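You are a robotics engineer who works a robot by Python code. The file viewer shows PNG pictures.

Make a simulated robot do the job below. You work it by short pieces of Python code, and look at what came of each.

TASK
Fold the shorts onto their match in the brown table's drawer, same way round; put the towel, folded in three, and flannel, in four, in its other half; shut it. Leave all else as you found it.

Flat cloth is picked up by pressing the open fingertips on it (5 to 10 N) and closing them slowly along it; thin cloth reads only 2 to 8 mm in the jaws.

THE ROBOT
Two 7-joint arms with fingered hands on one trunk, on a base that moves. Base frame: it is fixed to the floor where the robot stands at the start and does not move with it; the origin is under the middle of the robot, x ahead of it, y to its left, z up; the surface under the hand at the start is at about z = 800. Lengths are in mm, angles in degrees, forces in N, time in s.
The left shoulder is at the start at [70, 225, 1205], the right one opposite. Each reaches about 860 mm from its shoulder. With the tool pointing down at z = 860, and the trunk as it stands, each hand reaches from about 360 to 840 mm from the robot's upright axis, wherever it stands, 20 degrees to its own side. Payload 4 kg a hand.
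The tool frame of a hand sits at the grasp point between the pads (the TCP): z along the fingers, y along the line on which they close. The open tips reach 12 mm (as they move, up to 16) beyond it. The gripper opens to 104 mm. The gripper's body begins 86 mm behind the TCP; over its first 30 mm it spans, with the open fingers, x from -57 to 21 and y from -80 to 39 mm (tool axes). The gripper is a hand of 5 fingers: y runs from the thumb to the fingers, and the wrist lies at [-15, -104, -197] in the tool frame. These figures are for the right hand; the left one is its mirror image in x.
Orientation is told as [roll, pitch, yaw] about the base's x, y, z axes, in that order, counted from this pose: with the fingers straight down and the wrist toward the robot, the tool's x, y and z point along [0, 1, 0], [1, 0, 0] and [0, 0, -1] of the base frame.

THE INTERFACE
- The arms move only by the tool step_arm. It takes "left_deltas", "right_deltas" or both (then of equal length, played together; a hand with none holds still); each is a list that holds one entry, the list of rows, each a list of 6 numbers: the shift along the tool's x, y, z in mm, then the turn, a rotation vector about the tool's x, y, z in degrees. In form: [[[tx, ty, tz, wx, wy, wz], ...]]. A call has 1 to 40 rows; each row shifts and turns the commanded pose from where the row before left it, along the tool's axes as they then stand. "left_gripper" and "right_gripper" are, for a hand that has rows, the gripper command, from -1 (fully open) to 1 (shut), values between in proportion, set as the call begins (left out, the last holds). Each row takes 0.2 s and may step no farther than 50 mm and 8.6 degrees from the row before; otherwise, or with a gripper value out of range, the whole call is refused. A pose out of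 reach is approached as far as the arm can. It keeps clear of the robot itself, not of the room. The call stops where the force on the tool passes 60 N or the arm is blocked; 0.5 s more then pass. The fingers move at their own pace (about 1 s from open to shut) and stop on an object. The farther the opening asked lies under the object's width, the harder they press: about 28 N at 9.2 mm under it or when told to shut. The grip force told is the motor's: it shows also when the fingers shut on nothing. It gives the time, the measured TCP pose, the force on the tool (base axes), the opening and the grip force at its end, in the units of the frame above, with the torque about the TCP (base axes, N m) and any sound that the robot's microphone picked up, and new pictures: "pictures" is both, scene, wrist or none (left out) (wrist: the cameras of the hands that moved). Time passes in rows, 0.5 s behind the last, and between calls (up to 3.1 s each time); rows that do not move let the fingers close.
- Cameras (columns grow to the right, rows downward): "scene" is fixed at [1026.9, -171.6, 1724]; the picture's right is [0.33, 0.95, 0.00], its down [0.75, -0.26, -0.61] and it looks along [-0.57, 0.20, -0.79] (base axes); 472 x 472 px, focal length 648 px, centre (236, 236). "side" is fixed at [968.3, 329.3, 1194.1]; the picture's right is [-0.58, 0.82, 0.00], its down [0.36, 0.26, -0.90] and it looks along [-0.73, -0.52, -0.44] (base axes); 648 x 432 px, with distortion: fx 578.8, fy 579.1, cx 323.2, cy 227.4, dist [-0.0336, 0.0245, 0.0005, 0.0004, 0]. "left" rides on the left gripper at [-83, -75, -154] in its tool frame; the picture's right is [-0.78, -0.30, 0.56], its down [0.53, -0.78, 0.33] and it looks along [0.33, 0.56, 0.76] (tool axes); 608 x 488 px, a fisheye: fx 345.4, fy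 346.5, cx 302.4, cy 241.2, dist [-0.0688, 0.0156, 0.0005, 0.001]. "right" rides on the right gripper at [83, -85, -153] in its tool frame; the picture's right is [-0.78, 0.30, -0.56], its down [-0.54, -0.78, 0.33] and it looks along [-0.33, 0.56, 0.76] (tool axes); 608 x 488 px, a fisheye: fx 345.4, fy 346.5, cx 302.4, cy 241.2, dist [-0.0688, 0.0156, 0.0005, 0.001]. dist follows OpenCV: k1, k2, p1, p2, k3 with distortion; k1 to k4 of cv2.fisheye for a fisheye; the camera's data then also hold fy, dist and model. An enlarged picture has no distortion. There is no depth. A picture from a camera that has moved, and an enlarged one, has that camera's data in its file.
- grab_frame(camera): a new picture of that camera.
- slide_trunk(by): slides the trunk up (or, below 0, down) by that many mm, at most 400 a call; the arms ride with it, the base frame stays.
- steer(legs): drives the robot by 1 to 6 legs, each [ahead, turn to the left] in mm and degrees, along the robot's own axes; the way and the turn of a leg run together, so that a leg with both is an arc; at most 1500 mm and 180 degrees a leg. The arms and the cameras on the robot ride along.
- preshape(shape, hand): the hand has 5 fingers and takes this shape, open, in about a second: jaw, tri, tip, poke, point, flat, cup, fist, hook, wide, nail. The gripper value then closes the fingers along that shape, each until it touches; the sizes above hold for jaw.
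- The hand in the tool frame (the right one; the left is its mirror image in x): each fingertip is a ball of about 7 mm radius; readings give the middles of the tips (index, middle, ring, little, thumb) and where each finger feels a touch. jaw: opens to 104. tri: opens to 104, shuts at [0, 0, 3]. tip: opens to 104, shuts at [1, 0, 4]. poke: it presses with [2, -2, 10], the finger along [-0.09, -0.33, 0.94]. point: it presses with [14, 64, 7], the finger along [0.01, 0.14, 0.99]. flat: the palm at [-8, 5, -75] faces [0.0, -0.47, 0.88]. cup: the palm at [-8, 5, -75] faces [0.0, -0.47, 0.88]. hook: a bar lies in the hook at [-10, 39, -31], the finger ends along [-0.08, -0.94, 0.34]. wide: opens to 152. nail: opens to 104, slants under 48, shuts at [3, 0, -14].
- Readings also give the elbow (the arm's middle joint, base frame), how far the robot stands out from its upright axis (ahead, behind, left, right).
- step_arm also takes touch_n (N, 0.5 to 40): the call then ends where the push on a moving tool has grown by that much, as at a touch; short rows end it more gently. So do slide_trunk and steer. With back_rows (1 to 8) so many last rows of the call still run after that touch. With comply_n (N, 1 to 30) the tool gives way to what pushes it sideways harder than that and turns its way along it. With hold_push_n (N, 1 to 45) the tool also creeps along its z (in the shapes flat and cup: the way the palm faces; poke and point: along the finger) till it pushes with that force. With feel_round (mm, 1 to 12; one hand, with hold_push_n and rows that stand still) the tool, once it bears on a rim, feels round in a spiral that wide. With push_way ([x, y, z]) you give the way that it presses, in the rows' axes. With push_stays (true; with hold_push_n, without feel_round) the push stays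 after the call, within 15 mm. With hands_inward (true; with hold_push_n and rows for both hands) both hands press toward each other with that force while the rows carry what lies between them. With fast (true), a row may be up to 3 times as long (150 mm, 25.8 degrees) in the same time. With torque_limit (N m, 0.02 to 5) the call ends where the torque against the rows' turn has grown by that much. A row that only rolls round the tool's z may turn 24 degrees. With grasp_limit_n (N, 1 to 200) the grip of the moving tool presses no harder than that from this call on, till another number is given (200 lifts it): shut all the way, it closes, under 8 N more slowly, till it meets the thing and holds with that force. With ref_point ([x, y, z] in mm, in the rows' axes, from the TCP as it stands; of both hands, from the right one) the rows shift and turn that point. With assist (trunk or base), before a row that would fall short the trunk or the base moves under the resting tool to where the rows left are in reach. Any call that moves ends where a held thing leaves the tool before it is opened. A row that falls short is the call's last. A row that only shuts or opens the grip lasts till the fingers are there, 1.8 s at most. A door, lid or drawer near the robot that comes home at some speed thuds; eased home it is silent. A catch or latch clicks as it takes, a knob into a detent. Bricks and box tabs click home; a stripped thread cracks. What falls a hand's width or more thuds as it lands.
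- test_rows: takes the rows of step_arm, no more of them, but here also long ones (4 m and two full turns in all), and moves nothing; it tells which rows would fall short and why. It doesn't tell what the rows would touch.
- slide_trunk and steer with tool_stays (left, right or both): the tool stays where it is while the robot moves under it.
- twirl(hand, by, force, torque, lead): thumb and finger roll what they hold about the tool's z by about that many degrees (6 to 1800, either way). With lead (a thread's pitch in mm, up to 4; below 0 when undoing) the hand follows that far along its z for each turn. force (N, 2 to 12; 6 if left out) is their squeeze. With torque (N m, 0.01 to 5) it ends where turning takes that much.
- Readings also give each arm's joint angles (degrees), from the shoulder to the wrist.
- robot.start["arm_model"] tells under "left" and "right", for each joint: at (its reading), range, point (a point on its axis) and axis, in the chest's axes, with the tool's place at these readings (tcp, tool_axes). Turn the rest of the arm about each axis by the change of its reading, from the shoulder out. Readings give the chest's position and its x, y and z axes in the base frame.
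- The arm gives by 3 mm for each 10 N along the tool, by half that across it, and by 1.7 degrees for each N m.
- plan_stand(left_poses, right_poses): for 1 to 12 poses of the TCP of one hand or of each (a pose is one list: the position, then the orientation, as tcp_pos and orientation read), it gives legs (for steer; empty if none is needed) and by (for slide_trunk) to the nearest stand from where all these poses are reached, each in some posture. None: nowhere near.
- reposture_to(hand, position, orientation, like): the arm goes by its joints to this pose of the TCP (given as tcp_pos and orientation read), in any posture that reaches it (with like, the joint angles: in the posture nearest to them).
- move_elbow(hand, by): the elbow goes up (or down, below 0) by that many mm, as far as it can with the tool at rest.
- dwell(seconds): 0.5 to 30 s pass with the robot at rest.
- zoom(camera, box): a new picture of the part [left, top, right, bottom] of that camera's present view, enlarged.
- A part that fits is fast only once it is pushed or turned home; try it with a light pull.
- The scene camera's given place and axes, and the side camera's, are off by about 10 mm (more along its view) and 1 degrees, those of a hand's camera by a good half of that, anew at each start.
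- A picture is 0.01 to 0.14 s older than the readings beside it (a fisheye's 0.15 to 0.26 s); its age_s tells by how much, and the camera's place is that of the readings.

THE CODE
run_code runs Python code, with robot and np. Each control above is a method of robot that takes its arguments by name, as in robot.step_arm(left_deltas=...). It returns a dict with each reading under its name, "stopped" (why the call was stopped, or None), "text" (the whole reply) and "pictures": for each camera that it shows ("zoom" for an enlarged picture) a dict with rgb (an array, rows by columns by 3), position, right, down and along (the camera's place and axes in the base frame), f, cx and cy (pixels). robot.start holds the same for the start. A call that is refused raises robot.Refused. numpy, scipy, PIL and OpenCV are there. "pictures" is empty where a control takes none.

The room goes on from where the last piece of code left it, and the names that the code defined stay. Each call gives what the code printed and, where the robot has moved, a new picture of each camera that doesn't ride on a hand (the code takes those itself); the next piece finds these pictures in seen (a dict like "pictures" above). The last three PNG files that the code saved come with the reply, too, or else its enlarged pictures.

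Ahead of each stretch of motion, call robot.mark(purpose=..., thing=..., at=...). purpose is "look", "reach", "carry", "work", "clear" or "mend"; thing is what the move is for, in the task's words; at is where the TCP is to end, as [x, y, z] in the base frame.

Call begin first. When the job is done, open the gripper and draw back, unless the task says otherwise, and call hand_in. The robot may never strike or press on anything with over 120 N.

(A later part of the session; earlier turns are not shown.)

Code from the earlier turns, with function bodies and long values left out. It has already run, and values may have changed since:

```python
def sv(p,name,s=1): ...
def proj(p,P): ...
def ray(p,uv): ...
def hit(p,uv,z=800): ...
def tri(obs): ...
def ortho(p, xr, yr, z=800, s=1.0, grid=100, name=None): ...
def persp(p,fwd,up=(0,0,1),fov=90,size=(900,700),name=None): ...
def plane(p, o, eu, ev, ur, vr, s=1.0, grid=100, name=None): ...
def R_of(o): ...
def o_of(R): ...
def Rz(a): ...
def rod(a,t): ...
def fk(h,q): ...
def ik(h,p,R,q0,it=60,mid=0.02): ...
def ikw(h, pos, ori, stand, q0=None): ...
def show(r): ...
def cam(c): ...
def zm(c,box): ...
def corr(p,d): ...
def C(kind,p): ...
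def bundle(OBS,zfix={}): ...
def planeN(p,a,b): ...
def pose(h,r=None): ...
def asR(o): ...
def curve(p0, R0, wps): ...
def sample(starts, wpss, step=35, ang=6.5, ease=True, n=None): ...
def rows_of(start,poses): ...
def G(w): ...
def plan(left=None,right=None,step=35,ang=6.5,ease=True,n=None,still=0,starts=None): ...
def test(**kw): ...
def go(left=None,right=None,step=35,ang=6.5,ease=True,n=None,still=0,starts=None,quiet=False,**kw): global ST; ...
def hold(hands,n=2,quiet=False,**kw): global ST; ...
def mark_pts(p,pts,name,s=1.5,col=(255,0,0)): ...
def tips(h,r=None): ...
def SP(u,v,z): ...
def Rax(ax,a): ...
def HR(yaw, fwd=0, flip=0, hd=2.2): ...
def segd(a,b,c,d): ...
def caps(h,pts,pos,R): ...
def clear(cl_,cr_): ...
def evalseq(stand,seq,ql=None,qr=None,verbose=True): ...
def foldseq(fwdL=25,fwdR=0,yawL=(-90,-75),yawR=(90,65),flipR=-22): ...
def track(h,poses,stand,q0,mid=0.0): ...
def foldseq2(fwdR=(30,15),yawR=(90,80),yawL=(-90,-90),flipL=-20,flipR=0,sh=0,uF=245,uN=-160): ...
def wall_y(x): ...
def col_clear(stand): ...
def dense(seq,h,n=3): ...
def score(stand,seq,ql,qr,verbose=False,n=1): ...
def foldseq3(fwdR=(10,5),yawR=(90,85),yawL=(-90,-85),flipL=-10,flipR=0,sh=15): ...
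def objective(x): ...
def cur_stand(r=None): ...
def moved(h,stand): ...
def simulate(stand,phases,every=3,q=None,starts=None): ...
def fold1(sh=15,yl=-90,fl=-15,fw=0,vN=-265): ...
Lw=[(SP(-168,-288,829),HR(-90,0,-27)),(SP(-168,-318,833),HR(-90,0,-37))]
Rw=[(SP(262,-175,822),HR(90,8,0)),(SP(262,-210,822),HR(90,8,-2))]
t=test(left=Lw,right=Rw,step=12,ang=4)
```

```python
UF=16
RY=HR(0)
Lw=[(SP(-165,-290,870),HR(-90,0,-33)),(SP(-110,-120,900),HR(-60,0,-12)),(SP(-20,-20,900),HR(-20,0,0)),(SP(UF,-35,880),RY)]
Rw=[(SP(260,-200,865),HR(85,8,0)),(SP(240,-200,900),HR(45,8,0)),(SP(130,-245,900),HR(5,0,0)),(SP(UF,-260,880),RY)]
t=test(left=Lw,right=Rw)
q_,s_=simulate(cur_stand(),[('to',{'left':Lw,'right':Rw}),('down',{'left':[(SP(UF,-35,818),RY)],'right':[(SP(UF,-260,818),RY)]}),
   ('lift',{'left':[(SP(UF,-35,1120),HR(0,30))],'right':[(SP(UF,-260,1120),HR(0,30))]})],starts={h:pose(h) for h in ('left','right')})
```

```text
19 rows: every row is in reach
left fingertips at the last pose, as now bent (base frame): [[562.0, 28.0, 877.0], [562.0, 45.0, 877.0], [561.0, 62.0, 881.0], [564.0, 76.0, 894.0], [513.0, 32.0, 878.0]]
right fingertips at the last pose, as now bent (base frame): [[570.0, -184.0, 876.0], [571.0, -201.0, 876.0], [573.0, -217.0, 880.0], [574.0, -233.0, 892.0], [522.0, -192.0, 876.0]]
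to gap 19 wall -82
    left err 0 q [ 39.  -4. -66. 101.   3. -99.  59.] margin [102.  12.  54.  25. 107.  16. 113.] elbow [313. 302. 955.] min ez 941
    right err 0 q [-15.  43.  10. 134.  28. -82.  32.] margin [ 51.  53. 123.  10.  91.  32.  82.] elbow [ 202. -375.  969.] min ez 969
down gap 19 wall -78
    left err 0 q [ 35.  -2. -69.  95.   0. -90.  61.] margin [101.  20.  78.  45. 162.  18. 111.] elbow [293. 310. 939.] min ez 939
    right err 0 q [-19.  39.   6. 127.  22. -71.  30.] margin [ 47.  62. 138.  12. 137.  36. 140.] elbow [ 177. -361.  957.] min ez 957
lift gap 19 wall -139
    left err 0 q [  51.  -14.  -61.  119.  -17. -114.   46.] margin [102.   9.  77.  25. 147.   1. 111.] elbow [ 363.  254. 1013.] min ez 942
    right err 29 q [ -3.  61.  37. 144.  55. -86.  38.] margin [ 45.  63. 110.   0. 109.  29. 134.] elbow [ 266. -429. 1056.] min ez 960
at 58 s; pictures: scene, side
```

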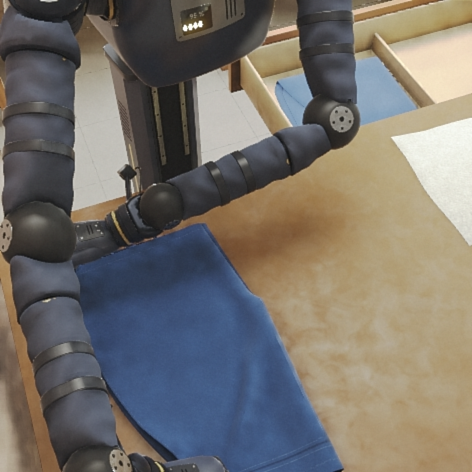

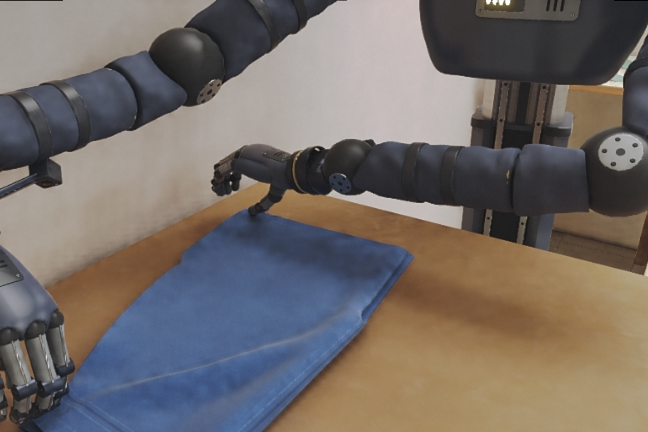

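```python
def xfer(P,R,sfrom,sto):
    Rr=Rz(sto[2]-sfrom[2]);return Rr@(np.asarray(P)-[sfrom[0],sfrom[1],0])+[sto[0],sto[1],0],Rr@asR(R)
s_now=cur_stand()
for s2,via in [((-75,52,0,1205),0),((-110,50,0,1205),0),((-110,50,0,1205),1)]:
    print('====',s2,via)
    eL=xfer(SP(UF,-35,890),RY,s2,s_now);eR=xfer(SP(UF,-260,890),RY,s2,s_now)
    Lw=[(SP(-165,-290,870),HR(-90,0,-33)),(SP(-100,-90,900),HR(-55,0,-12)),(eL[0]+[-70,-20,10],HR(-10)),eL]
    Rw=[(SP(260,-200,865),HR(85,8,0)),(SP(280,-160,895),HR(40,8,0)),(SP(270,-120,895),HR(0 if via else 12,0,0)),eR]
    q_,s_=simulate(s_now,[('to',{'left':Lw,'right':Rw})],starts={h:pose(h) for h in ('left','right')})
    simulate(s2,[('down',{'left':[(SP(UF,-35,818),RY)],'right':[(SP(UF,-260,818),RY)]}),
       ('lift',{'left':[(SP(UF,-35,1090),HR(0,15))],'right':[(SP(UF,-260,1090),HR(0,15))]})],q=q_,starts={h:xfer(*s_[h],s_now,s2) for h in s_})
```

```text
==== (-75, 52, 0, 1205) 0
to gap 19 wall 17
    left err 0 q [ 50.   4. -53.  82.  12. -88.  53.] margin [101.  12.  54.  23. 107.  27. 119.] elbow [ 349.  358. 1000.] min ez 936
    right err 0 q [ 34.  26. -21.  94.  25. -81.  19.] margin [100.  46. 123.  40.  91.  32.  82.] elbow [ 401. -241.  967.] min ez 967
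down gap 19 wall -18
    left err 0 q [ 45.   4. -56.  75.   8. -78.  56.] margin [111.  27.  91.  64. 153.  30. 116.] elbow [236. 281. 979.] min ez 979
    right err 0 q [ 28.  25. -23.  88.  22. -70.  19.] margin [ 94.  48. 124.  51. 140.  37. 153.] elbow [ 155. -306.  948.] min ez 948
lift gap 19 wall -34
    left err 0 q [  64.    3.  -49.   96.   10. -103.   52.] margin [106.  26.  91.  48. 154.  12. 116.] elbow [ 297.  277. 1071.] min ez 983
    right err 0 q [ 47.  29. -16. 109.  27. -94.  22.] margin [ 95.  49. 125.  35. 137.  21. 150.] elbow [ 223. -326. 1021.] min ez 951
==== (-110, 50, 0, 1205) 0
to gap 33 wall 17
    left err 0 q [ 53.   2. -53.  72.  13. -82.  51.] margin [101.  12.  54.  24. 107.  32. 121.] elbow [ 364.  350. 1018.] min ez 935
    right err 0 q [ 39.  24. -23.  85.  24. -78.  17.] margin [105.  46. 123.  40.  91.  32.  82.] elbow [ 423. -221.  979.] min ez 979
down gap 19 wall -4
    left err 0 q [ 49.   1. -55.  65.  10. -73.  53.] margin [115.  24.  92.  63. 151.  35. 119.] elbow [216. 265. 997.] min ez 997
    right err 0 q [ 34.  22. -24.  79.  22. -68.  16.] margin [100.  45. 123.  60. 140.  40. 155.] elbow [ 149. -293.  961.] min ez 961
lift gap 19 wall -22
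    left err 0 q [ 66.   2. -49.  88.  11. -97.  50.] margin [104.  25.  92.  56. 153.  18. 119.] elbow [ 267.  273. 1084.] min ez 1000
    right err 0 q [ 51.  26. -18. 101.  26. -90.  19.] margin [101.  46. 124.  43. 138.  25. 153.] elbow [ 204. -315. 1032.] min ez 963
==== (-110, 50, 0, 1205) 1
to gap 31 wall 17
    left err 0 q [ 53.   2. -53.  72.  13. -82.  51.] margin [101.  12.  54.  24. 107.  32. 121.] elbow [ 364.  350. 1018.] min ez 935
    right err 0 q [ 39.  23. -22.  85.  24. -78.  17.] margin [105.  44. 123.  40.  91.  32.  82.] elbow [ 422. -220.  978.] min ez 978
down gap 19 wall -3
    left err 0 q [ 49.   1. -55.  65.  10. -73.  53.] margin [115.  24.  92.  63. 151.  35. 119.] elbow [216. 265. 997.] min ez 997
    right err 0 q [ 34.  22. -23.  79.  22. -68.  16.] margin [100.  45. 124.  60. 141.  39. 156.] elbow [ 148. -291.  960.] min ez 960
lift gap 19 wall -21
    left err 0 q [ 66.   2. -49.  88.  11. -97.  50.] margin [104.  25.  92.  56. 153.  18. 119.] elbow [ 267.  273. 1084.] min ez 1000
    right err 0 q [ 51.  26. -18. 101.  26. -90.  19.] margin [100.  46. 124.  43. 138.  25. 153.] elbow [ 204. -314. 1031.] min ez 962
at 58 s; pictures: none, as the robot has not moved
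```

```python
s2=(-100,50,0,1205)
eL=xfer(SP(UF,-35,890),RY,s2,s_now);eR=xfer(SP(UF,-260,890),RY,s2,s_now)
Lw=[(SP(-165,-290,870),HR(-90,0,-33)),(SP(-100,-90,900),HR(-55,0,-12)),(eL[0]+[-70,-20,10],HR(-10)),eL]
Rw=[(SP(260,-205,850),HR(88,8,-1)),(SP(260,-195,880),HR(80,8,0)),(SP(262,-180,895),HR(72,8,0)),(SP(264,-165,905),HR(65,8,0))]
q_,s_=simulate(s_now,[('to',{'left':Lw,'right':Rw})],starts={h:pose(h) for h in ('left','right')})
qR=ikw('right',*eR,s_now,[35,5,0,83,0,-80,0])[0];print(qR)
for t in np.linspace(0,1,6):
    q=q_['right']*(1-t)+qR*t;P,Rq,pts,_=fk('right',q);W=lambda X:X@Rz(s_now[2]).T+[s_now[0],s_now[1],s_now[3]]
    print(t,W(P).round(0),W(pts[3]).round(0),W(pts[5]).round(0))
simulate(s2,[('down',{'left':[(SP(UF,-35,818),RY)],'right':[(SP(UF,-260,818),RY)]}),
       ('lift',{'left':[(SP(UF,-35,950),HR(0,5)),(SP(UF,20,1090),HR(0,15))],'right':[(SP(UF,-260,950),HR(0,5)),(SP(UF,-205,1090),HR(0,15))]})],q={'left':q_['left'],'right':qR},starts={'left':xfer(*eL,s_now,s2),'right':xfer(*eR,s_now,s2)});
```

```text
to gap 43 wall 18
    left err 0 q [ 52.   3. -53.  75.  13. -84.  52.] margin [101.  12.  54.  24. 107.  31. 120.] elbow [ 360.  353. 1012.] min ez 935
    right err 0 q [ 47.  33. -21.  67.  66. -75. -53.] margin [113.  52. 122.  38.  91.  32.  80.] elbow [ 444. -264. 1025.] min ez 1025
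[ 33.8   9.4  -4.1  87.8  10.5 -83.9   1.8]
0.0 [791. -88. 905.] [ 444. -264. 1025.] [ 737. -191. 1096.]
0.2 [784. -67. 896.] [ 440. -242. 1006.] [ 726. -158. 1092.]
0.4 [778. -51. 891.] [ 433. -219.  989.] [ 713. -130. 1090.]
0.6000000000000001 [772. -40. 889.] [ 424. -197.  973.] [ 698. -107. 1088.]
0.8 [767. -34. 889.] [ 412. -174.  958.] [ 681.  -89. 1088.]
1.0 [761. -35. 890.] [ 399. -152.  945.] [ 664.  -76. 1087.]
down gap 19 wall 68
    left err 0 q [ 48.   2. -55.  68.  10. -74.  54.] margin [114.  25.  92.  66. 152.  33. 118.] elbow [222. 270. 991.] min ez 991
    right err 0 q [ 29.   9.  -4.  81.  10. -73.   1.] margin [ 95.  32. 143.  58. 154.  34. 170.] elbow [ 145. -224.  929.] min ez 929
lift gap 19 wall 63
    left err 0 q [ 63.  10. -46.  97.  14. -99.  48.] margin [107.  26.  92.  47. 150.  16. 118.] elbow [ 268.  319. 1070.] min ez 995
    right err 0 q [ 47.   5.  -8. 104.   7. -98.   8.] margin [ 95.  28. 139.  40. 153.  17. 164.] elbow [ 225. -204.  997.] min ez 931
at 58 s; pictures: none, as the robot has not moved
```

```python
robot.mark(purpose='reach',thing='shorts, at the cross fold line',at=SP(UF,-35,818).round().tolist())
Rw=[(SP(262,-208,850),HR(89,8,-2)),(SP(266,-195,872),HR(88,8,-2)),(SP(270,-180,885),HR(86,8,-2)),(SP(274,-170,892),HR(84,8,-2))]
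go(left=Lw,right=Rw,left_gripper=G(54),right_gripper=G(54))
ST=robot.reposture_to(hand='right',position=eR[0].tolist(),orientation=o_of(eR[1]).tolist(),like=[float(x) for x in qR]);show(ST)
Sx=cam('scene');Rx=cam('right')
ortho(C('scene',Sx),(180,860),(-400,260),z=808,s=1.3,grid=50,name='c.png')
```

```text
stopped: None t 62.9 base [76.0, 67.1, 12.5] chest [77.4, 61.4, 1204.4]
left [703.8, 182.7, 891.7] [0.1, 0.2, 14.6] F [-0.9, 0.2, 0.5] w 53.4 ff 0.1 q [56.4, 5.1, -59.3, 75.4, 18.8, -83.0, 56.2] el [368.0, 369.0, 1030.0]
right [800.8, -91.6, 891.6] [-8.5, 1.5, 86.1] F [-0.2, 1.4, -0.2] w 53.8 ff 0.0 q [56.4, 29.5, -27.1, 49.7, 71.3, -82.1, -77.1] el [475.0, -239.0, 1058.0]
  > left joints allow a turn about the tool's z of: [110.0, -60.0]
  > right joints allow a turn about the tool's z of: [200.0, -20.0]
stopped: None t 65.0 base [76.0, 67.1, 12.5] chest [77.4, 61.5, 1205.0]
left [703.9, 182.7, 891.2] [0.1, 0.2, 14.5] F [-0.7, 0.5, 2.0] w 53.4 ff 0.0 q [56.3, 5.1, -59.3, 75.3, 18.8, -82.8, 56.2] el [368.0, 369.0, 1030.0]
right [761.9, -35.3, 889.9] [0.2, 0.0, 14.6] F [2.7, 0.5, 1.5] w 53.8 ff 0.0 q [33.8, 9.9, -4.4, 87.8, 11.1, -83.7, 2.3] el [399.0, -154.0, 946.0]
at 65 s; pictures: scene, side, c.png
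```

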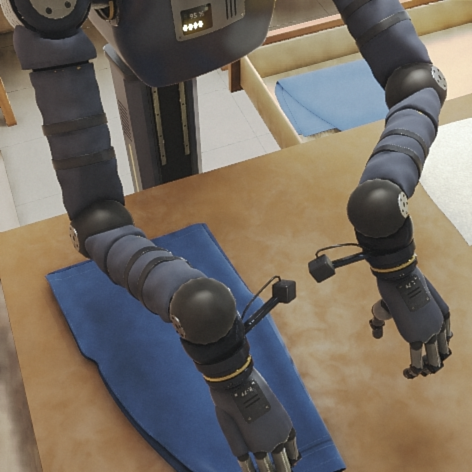

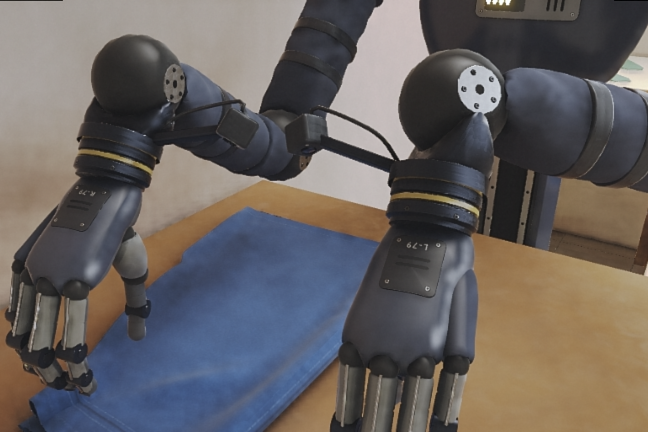

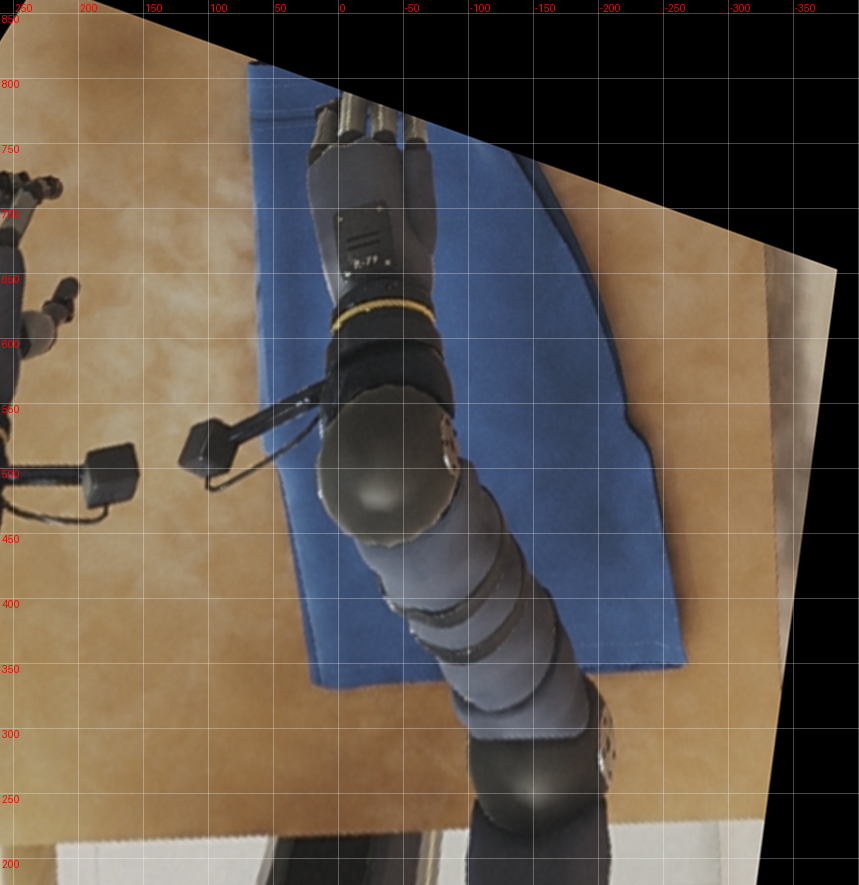

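```python
ST=robot.steer(legs=[[-177,-12.5]]);show(ST)
Lb=cam('left');Rb_=cam('right');Db=cam('side');Sb=cam('scene')
ortho(C('scene',Sb),(280,860),(-320,160),z=808,s=1.5,grid=50,name='a.png')
ortho(C('right',Rb_),(280,860),(-320,160),z=808,s=1.5,grid=50,name='b.png')
ortho(C('left',Lb),(280,860),(-320,160),z=808,s=1.5,grid=50,name='c.png')
```

```text
stopped: None t 67.1 base [-97.7, 44.0, 0.3] chest [-95.8, 43.5, 1205.0]
left [541.8, 30.0, 890.3] [0.1, 0.0, 2.3] F [0.2, 0.4, 2.6] w 53.4 ff 0.1 q [56.2, 5.2, -59.4, 75.6, 18.5, -82.7, 56.3] el [251.0, 283.0, 1030.0]
right [552.5, -195.1, 889.1] [0.1, 0.1, 2.6] F [0.2, 2.2, 0.3] w 53.8 ff 0.1 q [33.8, 9.9, -4.5, 87.7, 11.1, -83.7, 2.2] el [172.0, -235.0, 946.0]
at 67 s; pictures: scene, side, a.png, b.png, c.png
```

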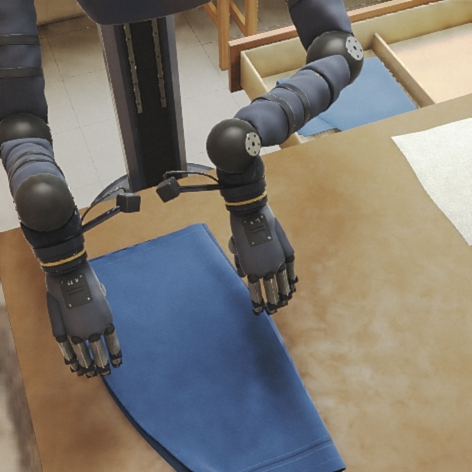

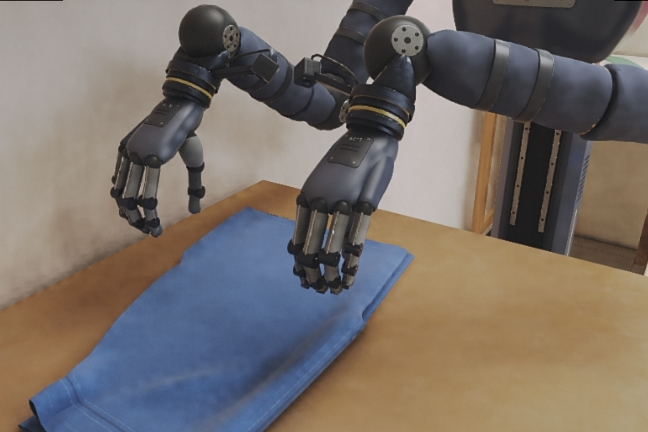

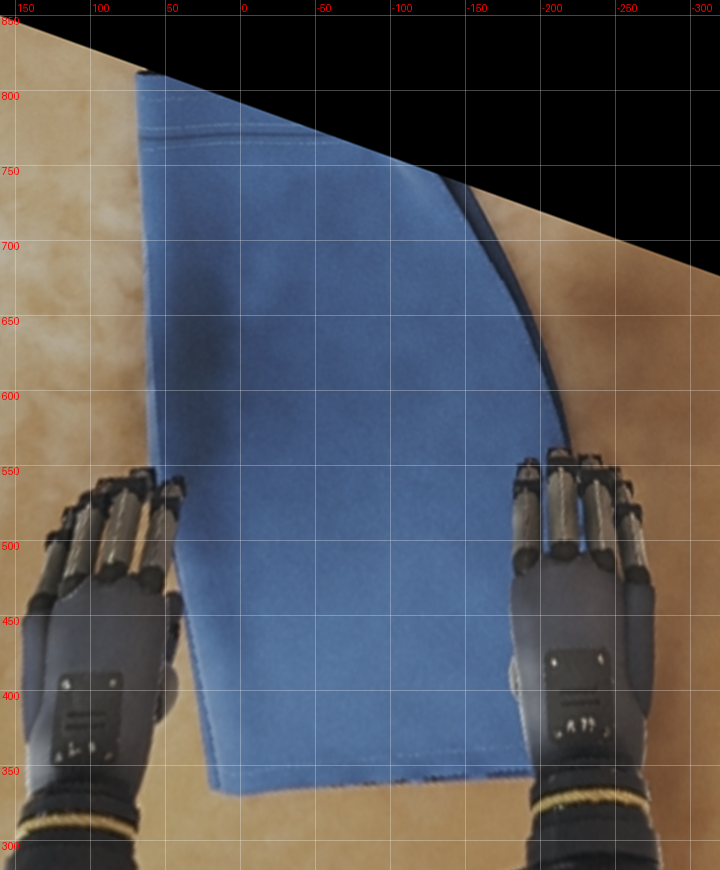

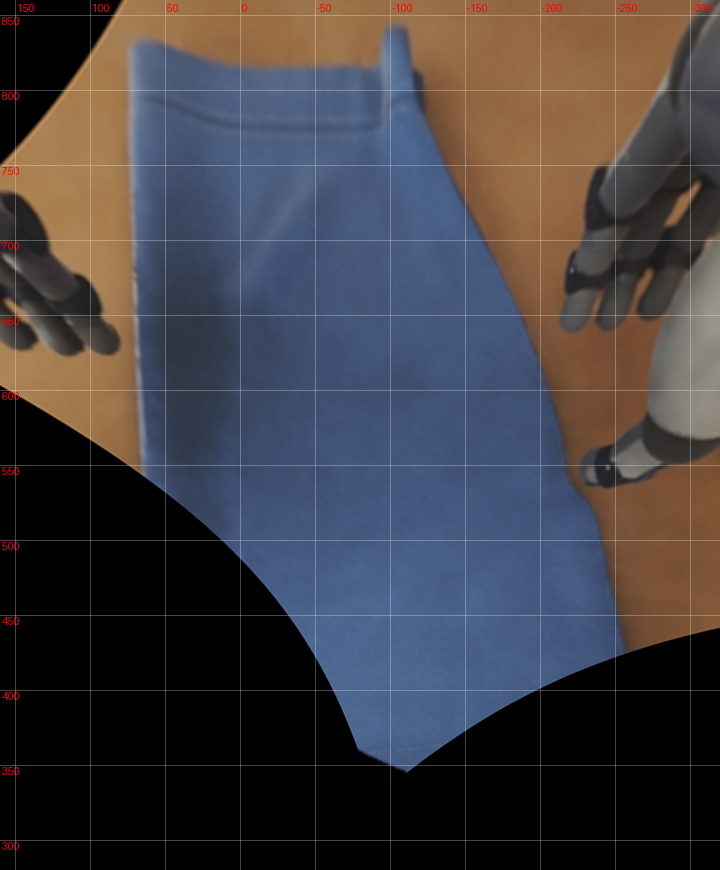

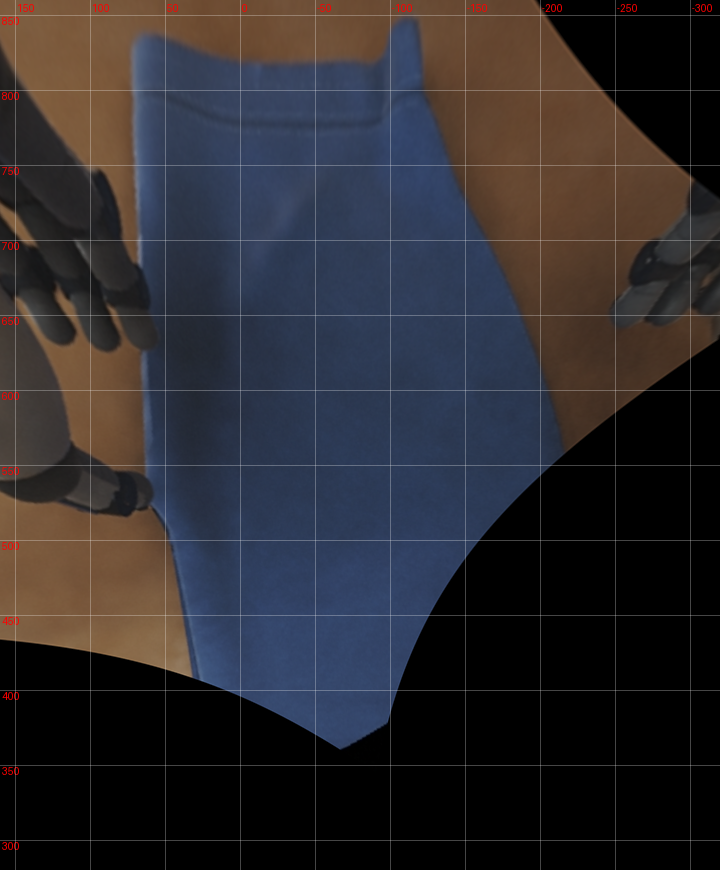

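```python
sv(zm('side',[0,330,150,430]),'a.png',1.3)
robot.mark(purpose='reach',thing='shorts, at the cross fold line',at=[537,27,816])
go(left=[([537,27,822],RY)],right=[([546,-195,822],RY)],step=20,quiet=True)
hold(['left','right'],5,hold_push_n=8)
print(tips('left'),tips('right'))
sv(zm('left',[200,180,420,400]),'b.png',1.2);sv(zm('right',[180,180,400,400]),'c.png',1.2)
```

```text
stopped: None t 69.8 base [-97.6, 44.0, 0.2] chest [-97.4, 43.2, 1205.0]
left [536.1, 26.8, 818.0] [0.1, -0.1, 2.3] F [2.1, 0.2, 4.0] w 53.4 ff 0.0 q [50.7, 4.1, -61.9, 69.6, 13.9, -74.1, 58.4] el [233.0, 276.0, 1003.0]
right [545.5, -195.2, 814.4] [0.1, 0.0, 2.1] F [1.9, -0.2, 3.2] w 53.8 ff 0.0 q [28.0, 11.8, -8.0, 82.7, 12.0, -72.2, 4.8] el [144.0, -245.0, 929.0]
  > left_mean force: [1.61, 0.34, 3.96]
  > right_mean force: [2.25, 0.45, 1.24]
  > left joints allow a turn about the tool's z of: [100.0, -50.0]
  > right joints allow a turn about the tool's z of: [110.0, -90.0]
[[570.9  22.2 813.7]
 [569.5  38.2 813.9]
 [568.8  55.6 818.5]
 [571.3  69.8 830.2]
 [500.9  25.5 815. ]] [[ 579.4 -187.2  810.6]
 [ 580.3 -204.7  810.4]
 [ 580.  -220.6  814.1]
 [ 584.1 -236.2  826.3]
 [ 511.4 -196.4  811.2]]
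at 70 s; pictures: scene, side, a.png, b.png, c.png
```

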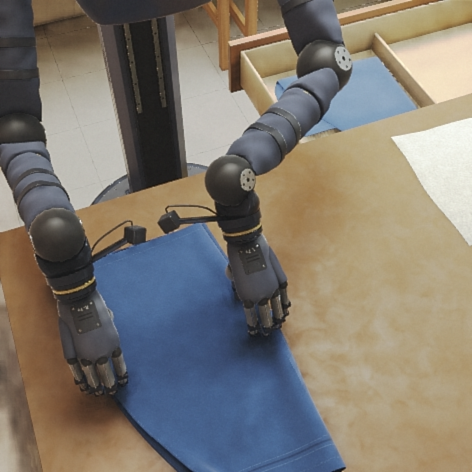

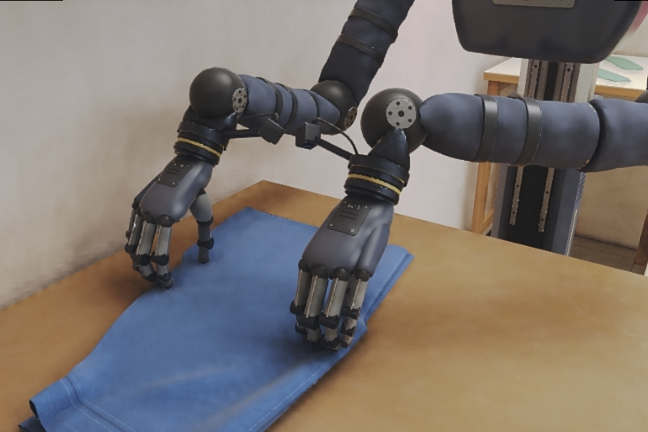

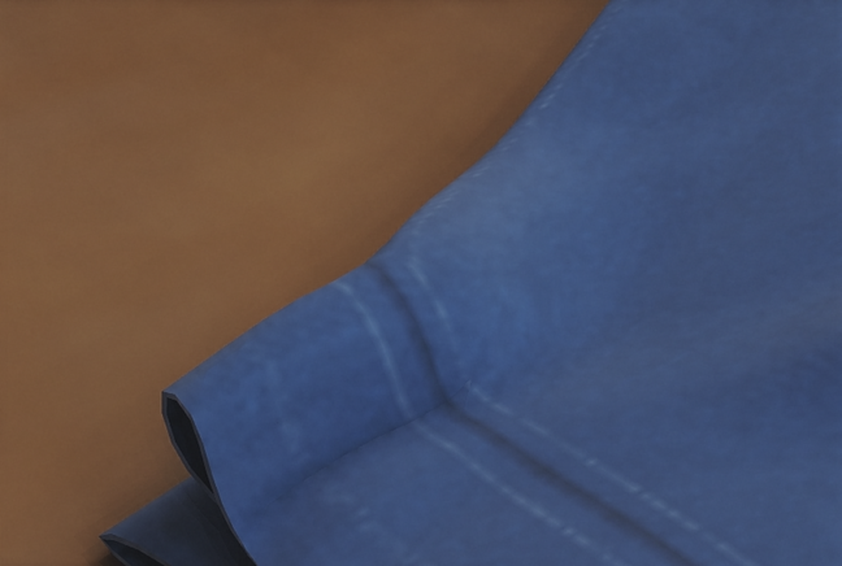

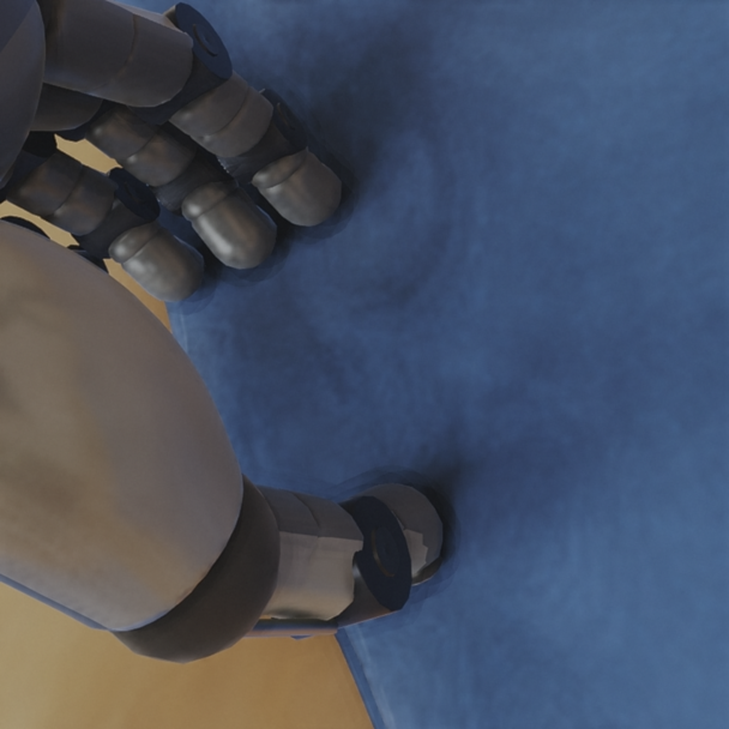

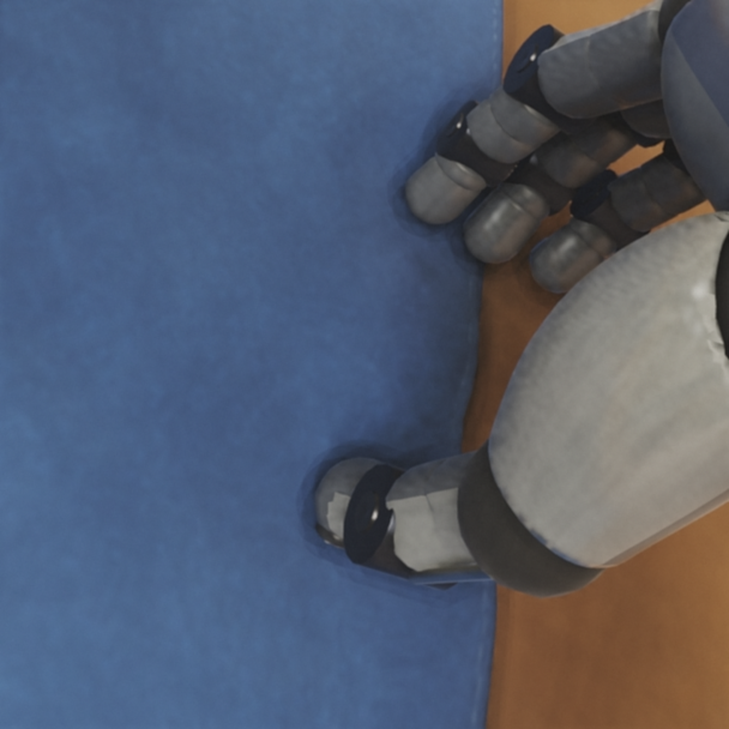

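```python
robot.mark(purpose='work',thing='shorts, pinch the cross fold',at=[537,27,814])
hold(['left','right'],4,hold_push_n=8.5)
hold(['left','right'],9,hold_push_n=8.5,left_gripper=1,right_gripper=1,grasp_limit_n=7)
print(tips('left'),tips('right'))
sv(zm('side',[100,200,420,400]),'a.png',1.5)
sv(zm('left',[200,180,420,400]),'b.png',1.2);sv(zm('right',[180,180,400,400]),'c.png',1.2)
```

```text
stopped: None t 70.8 base [-97.6, 44.0, 0.2] chest [-98.3, 43.4, 1205.0]
left [535.8, 26.8, 815.6] [0.1, -0.3, 2.3] F [2.3, -1.0, 7.6] w 53.8 ff 0.2 q [50.5, 4.0, -62.0, 69.2, 13.6, -73.6, 58.5] el [233.0, 276.0, 1002.0]
right [545.3, -195.0, 813.8] [0.1, -0.2, 2.1] F [2.2, -2.1, 7.6] w 54.2 ff 0.1 q [27.9, 11.8, -8.0, 82.5, 12.0, -71.8, 4.8] el [144.0, -245.0, 928.0]
  > left_mean force: [2.23, -0.36, 5.64]
  > right_mean force: [2.02, -1.16, 6.48]
  > left joints allow a turn about the tool's z of: [100.0, -50.0]
  > right joints allow a turn about the tool's z of: [110.0, -90.0]
stopped: None t 73.1 base [-97.6, 44.0, 0.3] chest [-98.5, 43.5, 1204.9]
left [536.5, 26.1, 816.7] [0.0, -0.4, 2.3] F [2.7, -1.2, 10.1] w 5.5 ff 0.0 q [50.6, 4.0, -61.9, 69.2, 13.5, -73.5, 58.5] el [233.0, 275.0, 1002.0]
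right [545.5, -195.0, 814.8] [0.1, -0.2, 2.1] F [3.7, 0.6, 9.8] w 1.6 ff 6.4 q [28.0, 11.8, -7.9, 82.5, 12.1, -71.9, 4.8] el [144.0, -245.0, 929.0]
  > left_mean force: [2.22, -1.25, 8.43]
  > right_mean force: [2.34, 0.08, 9.01]
  > left joints allow a turn about the tool's z of: [100.0, -50.0]
  > right joints allow a turn about the tool's z of: [110.0, -90.0]
[[543.4  20.1 811.9]
 [543.3  37.1 811. ]
 [540.1  55.  816.2]
 [536.5  69.  829. ]
 [518.   25.3 814. ]] [[ 549.1 -188.   809.9]
 [ 548.3 -205.4  809.5]
 [ 551.9 -222.2  814.5]
 [ 549.1 -236.8  827.2]
 [ 524.  -195.4  810.5]]
at 74 s; pictures: scene, side, a.png, b.png, c.png
```

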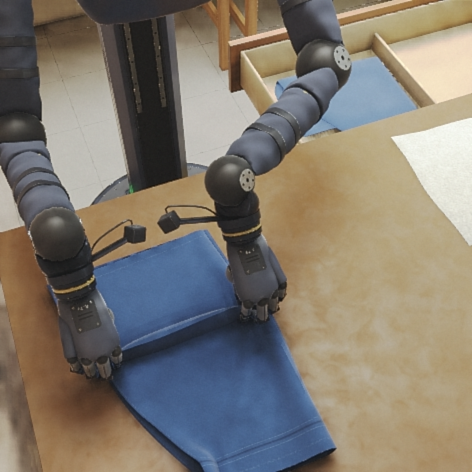

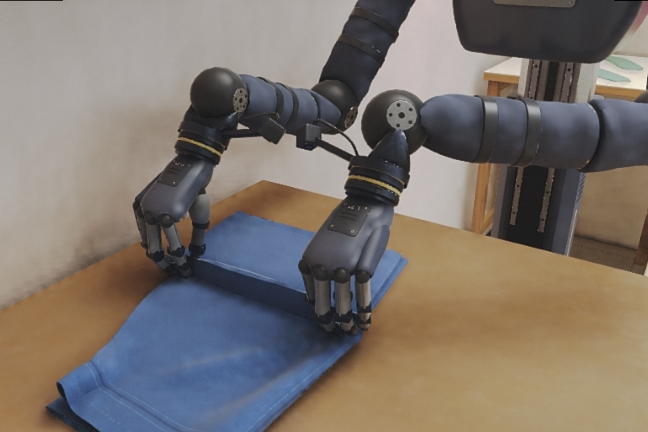

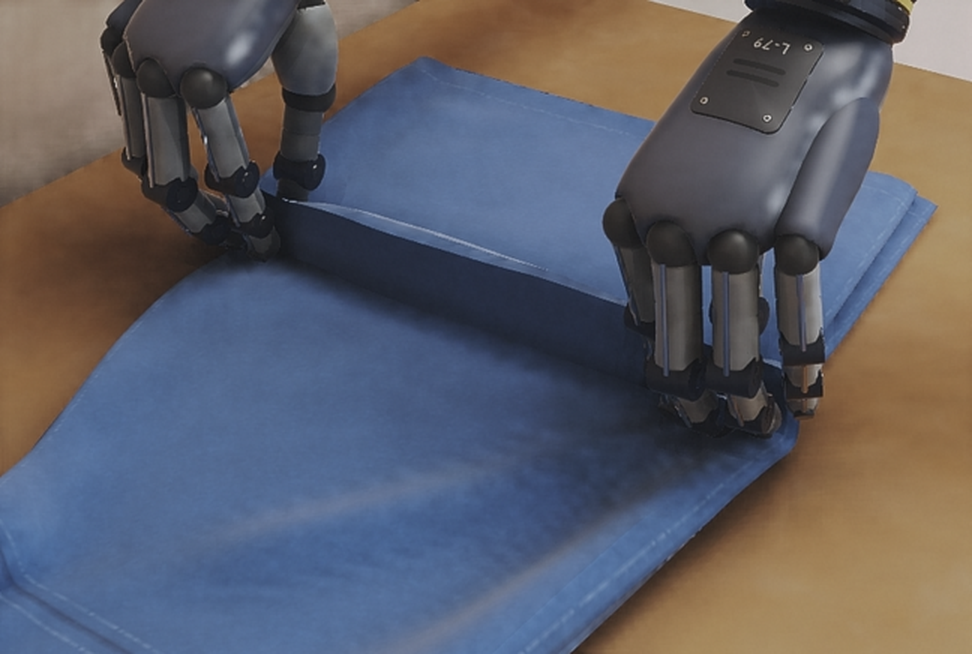

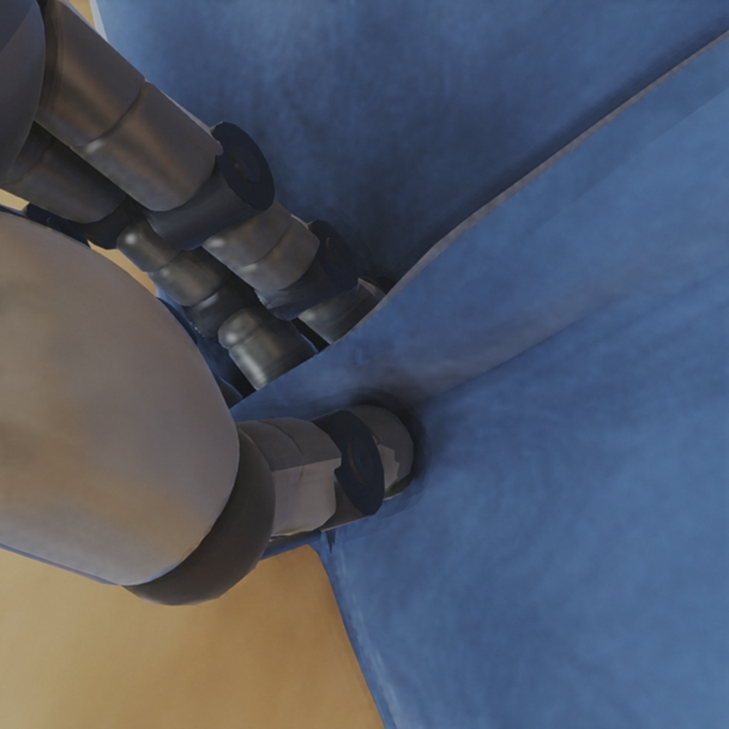

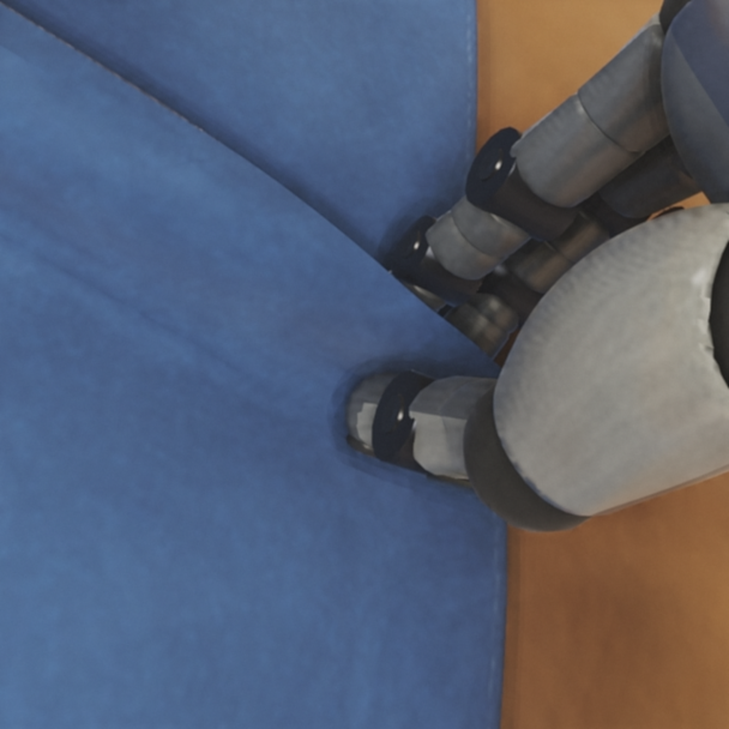

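```python
robot.mark(purpose='carry',thing='shorts',at=[-110,600,700])
hold(['left','right'],2,left_gripper=1,right_gripper=1,grasp_limit_n=200,quiet=True)
print(ST['left_width'],ST['right_width'],ST['left_finger_force'],ST['right_finger_force'])
go(left=[([536.5,27,835],RY),([537,30,930],HR(0,2))],right=[([545.5,-195,834],RY),([546,-192,930],HR(0,2))],step=20)
sv(zm('side',[60,100,440,400]),'a.png',1.5)
```

```text
0.0 0.0 27.9 27.7
stopped: None t 76.8 base [-97.7, 44.0, 0.2] chest [-96.4, 42.9, 1205.7]
left [539.3, 31.1, 924.7] [0.0, -1.6, 2.4] F [-1.3, -0.7, -1.7] w 0.0 ff 28.0 q [57.5, 5.7, -57.6, 79.7, 18.2, -86.6, 55.8] el [255.0, 286.0, 1037.0]
right [547.1, -192.4, 924.0] [0.0, -2.0, 2.4] F [1.0, 0.7, 0.1] w 0.0 ff 27.4 q [35.0, 12.8, -7.4, 92.7, 13.4, -86.8, 6.1] el [176.0, -251.0, 953.0]
  > left joints allow a turn about the tool's z of: [110.0, -60.0]
  > right joints allow a turn about the tool's z of: [140.0, -110.0]
at 77 s; pictures: scene, side, a.png
```

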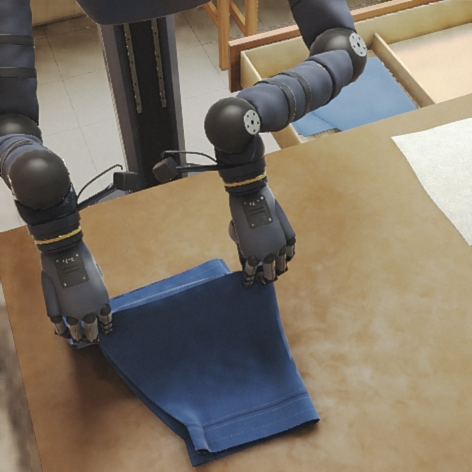

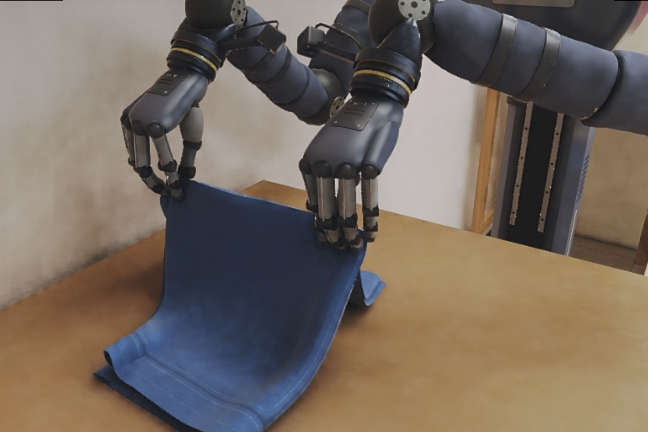

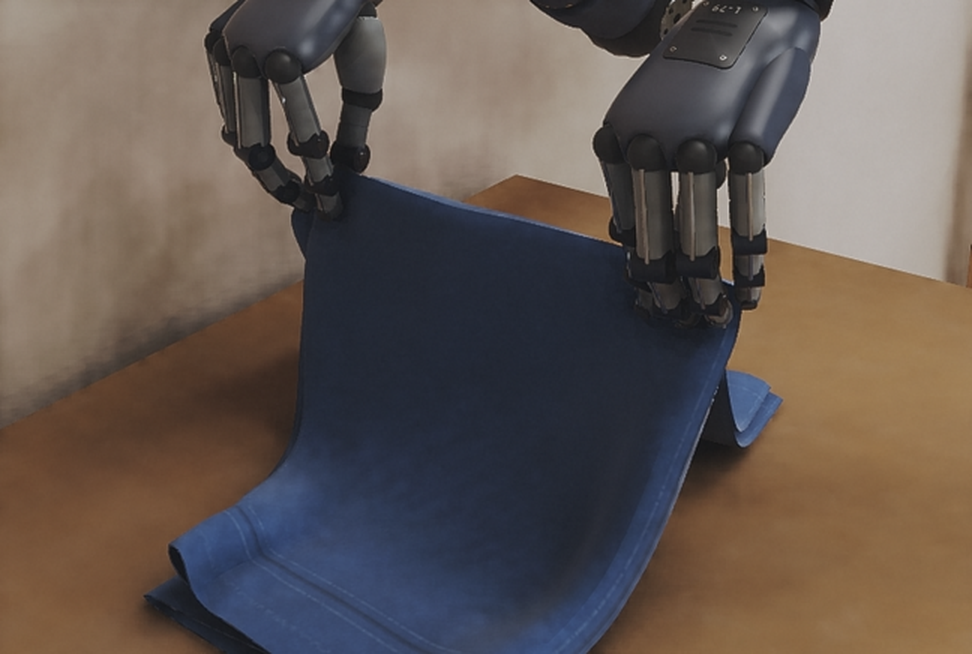

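```python
def pair(c,half,R):
    c=np.asarray(c,float);v=R[:,0].copy();v[2]=0;v/=np.linalg.norm(v)
    return (c+half*v,R),(c-half*v,R)
def pairs(lst,half):
    ps=[pair(c,half,R) for c,R in lst];return {'left':[p[0] for p in ps],'right':[p[1] for p in ps]}
HALF=np.linalg.norm(pose('left')[0]-pose('right')[0])/2+1;print(HALF)
lift=pairs([([540,-60,1020],HR(0,6,hd=1.8)),([530,43,1092],HR(0,14,hd=1.0))],HALF)
s_now=cur_stand()
test(**lift)
q_,s_=simulate(s_now,[('lift',lift)],starts={h:pose(h) for h in ('left','right')})
for s3 in [(-530,484,1,1205),(-500,484,1,1205)]:
    lay=pairs([([140,484,1000],HR(0,10,hd=.7)),([140,484,935],HR(0,8,hd=.7)),([20,484,830],HR(0,0,hd=.7)),([-109,484,700],HR(0,-12,hd=.7))],HALF)
    simulate(s3,[('lay',lay)],q=q_,starts={h:xfer(*s_[h],s_now,s3) for h in s_})
```

```text
112.81858074577767
8 rows: every row is in reach
left fingertips at the last pose, as now bent (base frame): [[532.0, 149.0, 1089.0], [531.0, 168.0, 1089.0], [528.0, 183.0, 1092.0], [525.0, 198.0, 1105.0], [514.0, 154.0, 1086.0]]
right fingertips at the last pose, as now bent (base frame): [[536.0, -62.0, 1089.0], [536.0, -82.0, 1088.0], [532.0, -96.0, 1092.0], [531.0, -111.0, 1104.0], [519.0, -69.0, 1084.0]]
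lift gap 18 wall 43
    left err 0 q [ 64.  24. -46. 105.  26. -96.  48.] margin [105.  29.  90.  39. 138.  18. 116.] elbow [ 253.  392. 1083.] min ez 1044
    right err 0 q [  49.    2.  -18.  105.    2. -102.   18.] margin [103.  25. 129.  39. 151.  13. 154.] elbow [ 236. -186. 1003.] min ez 959
lay gap 20 wall 538
    left err 0 q [ 23.  31. -61. 104.  13. -76.  62.] margin [ 89.  44.  86.  38. 139.  22. 110.] elbow [-345.  867.  940.] min ez 940
    right err 0 q [ -1.   9. -24. 105.  -3. -78.  27.] margin [ 65.  25. 123.  37. 161.  16. 145.] elbow [-444.  217.  878.] min ez 878
lay gap 20 wall 530
    left err 0 q [ 20.  33. -63. 109.  10. -77.  65.] margin [ 86.  47.  84.  33. 139.  21. 107.] elbow [-330.  877.  939.] min ez 939
    right err 0 q [ -6.  10. -26. 110.  -5. -78.  28.] margin [ 60.  25. 121.  32. 159.  15. 144.] elbow [-440.  208.  879.] min ez 878
at 77 s; pictures: scene, side
```

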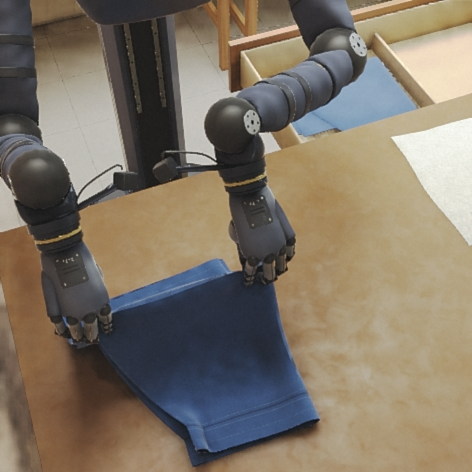

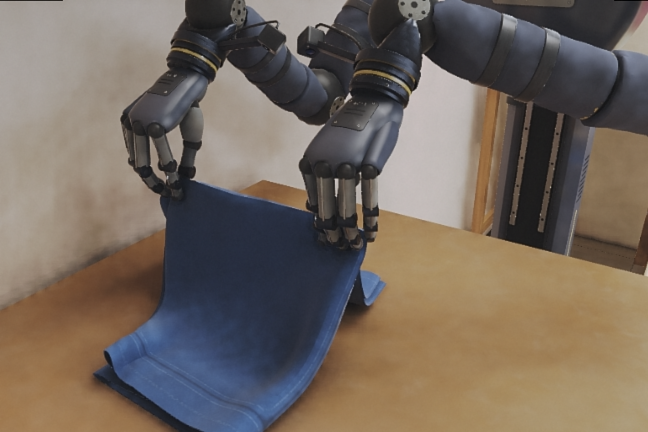

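```python
lift=pairs([([542,-76,1045],HR(0,6,hd=2.0)),([530,43,1092],HR(0,12,hd=1.0))],HALF)
go(**lift,step=25)
sv(zm('side',[160,0,560,330]),'a.png',1.5);sv(cam('left'),'b.png',1.2)
```

```text
stopped: None t 79.7 base [-97.6, 44.0, 0.2] chest [-96.4, 43.1, 1204.2]
left [527.4, 155.4, 1092.2] [0.1, -12.0, 0.5] F [-2.1, -2.7, -1.1] w 0.0 ff 28.2 q [67.0, 25.4, -48.6, 103.5, 30.2, -95.9, 49.8] el [256.0, 398.0, 1098.0]
right [532.6, -69.1, 1091.3] [-0.3, -11.9, 1.1] F [0.6, 0.7, -1.1] w 0.0 ff 27.9 q [55.0, 12.3, -28.6, 103.0, 14.3, -102.0, 30.4] el [251.0, -241.0, 1033.0]
  > left joints allow a turn about the tool's z of: [170.0, -140.0]
  > right joints allow a turn about the tool's z of: [30.0, -160.0]
at 81 s; pictures: scene, side, a.png, b.png
```

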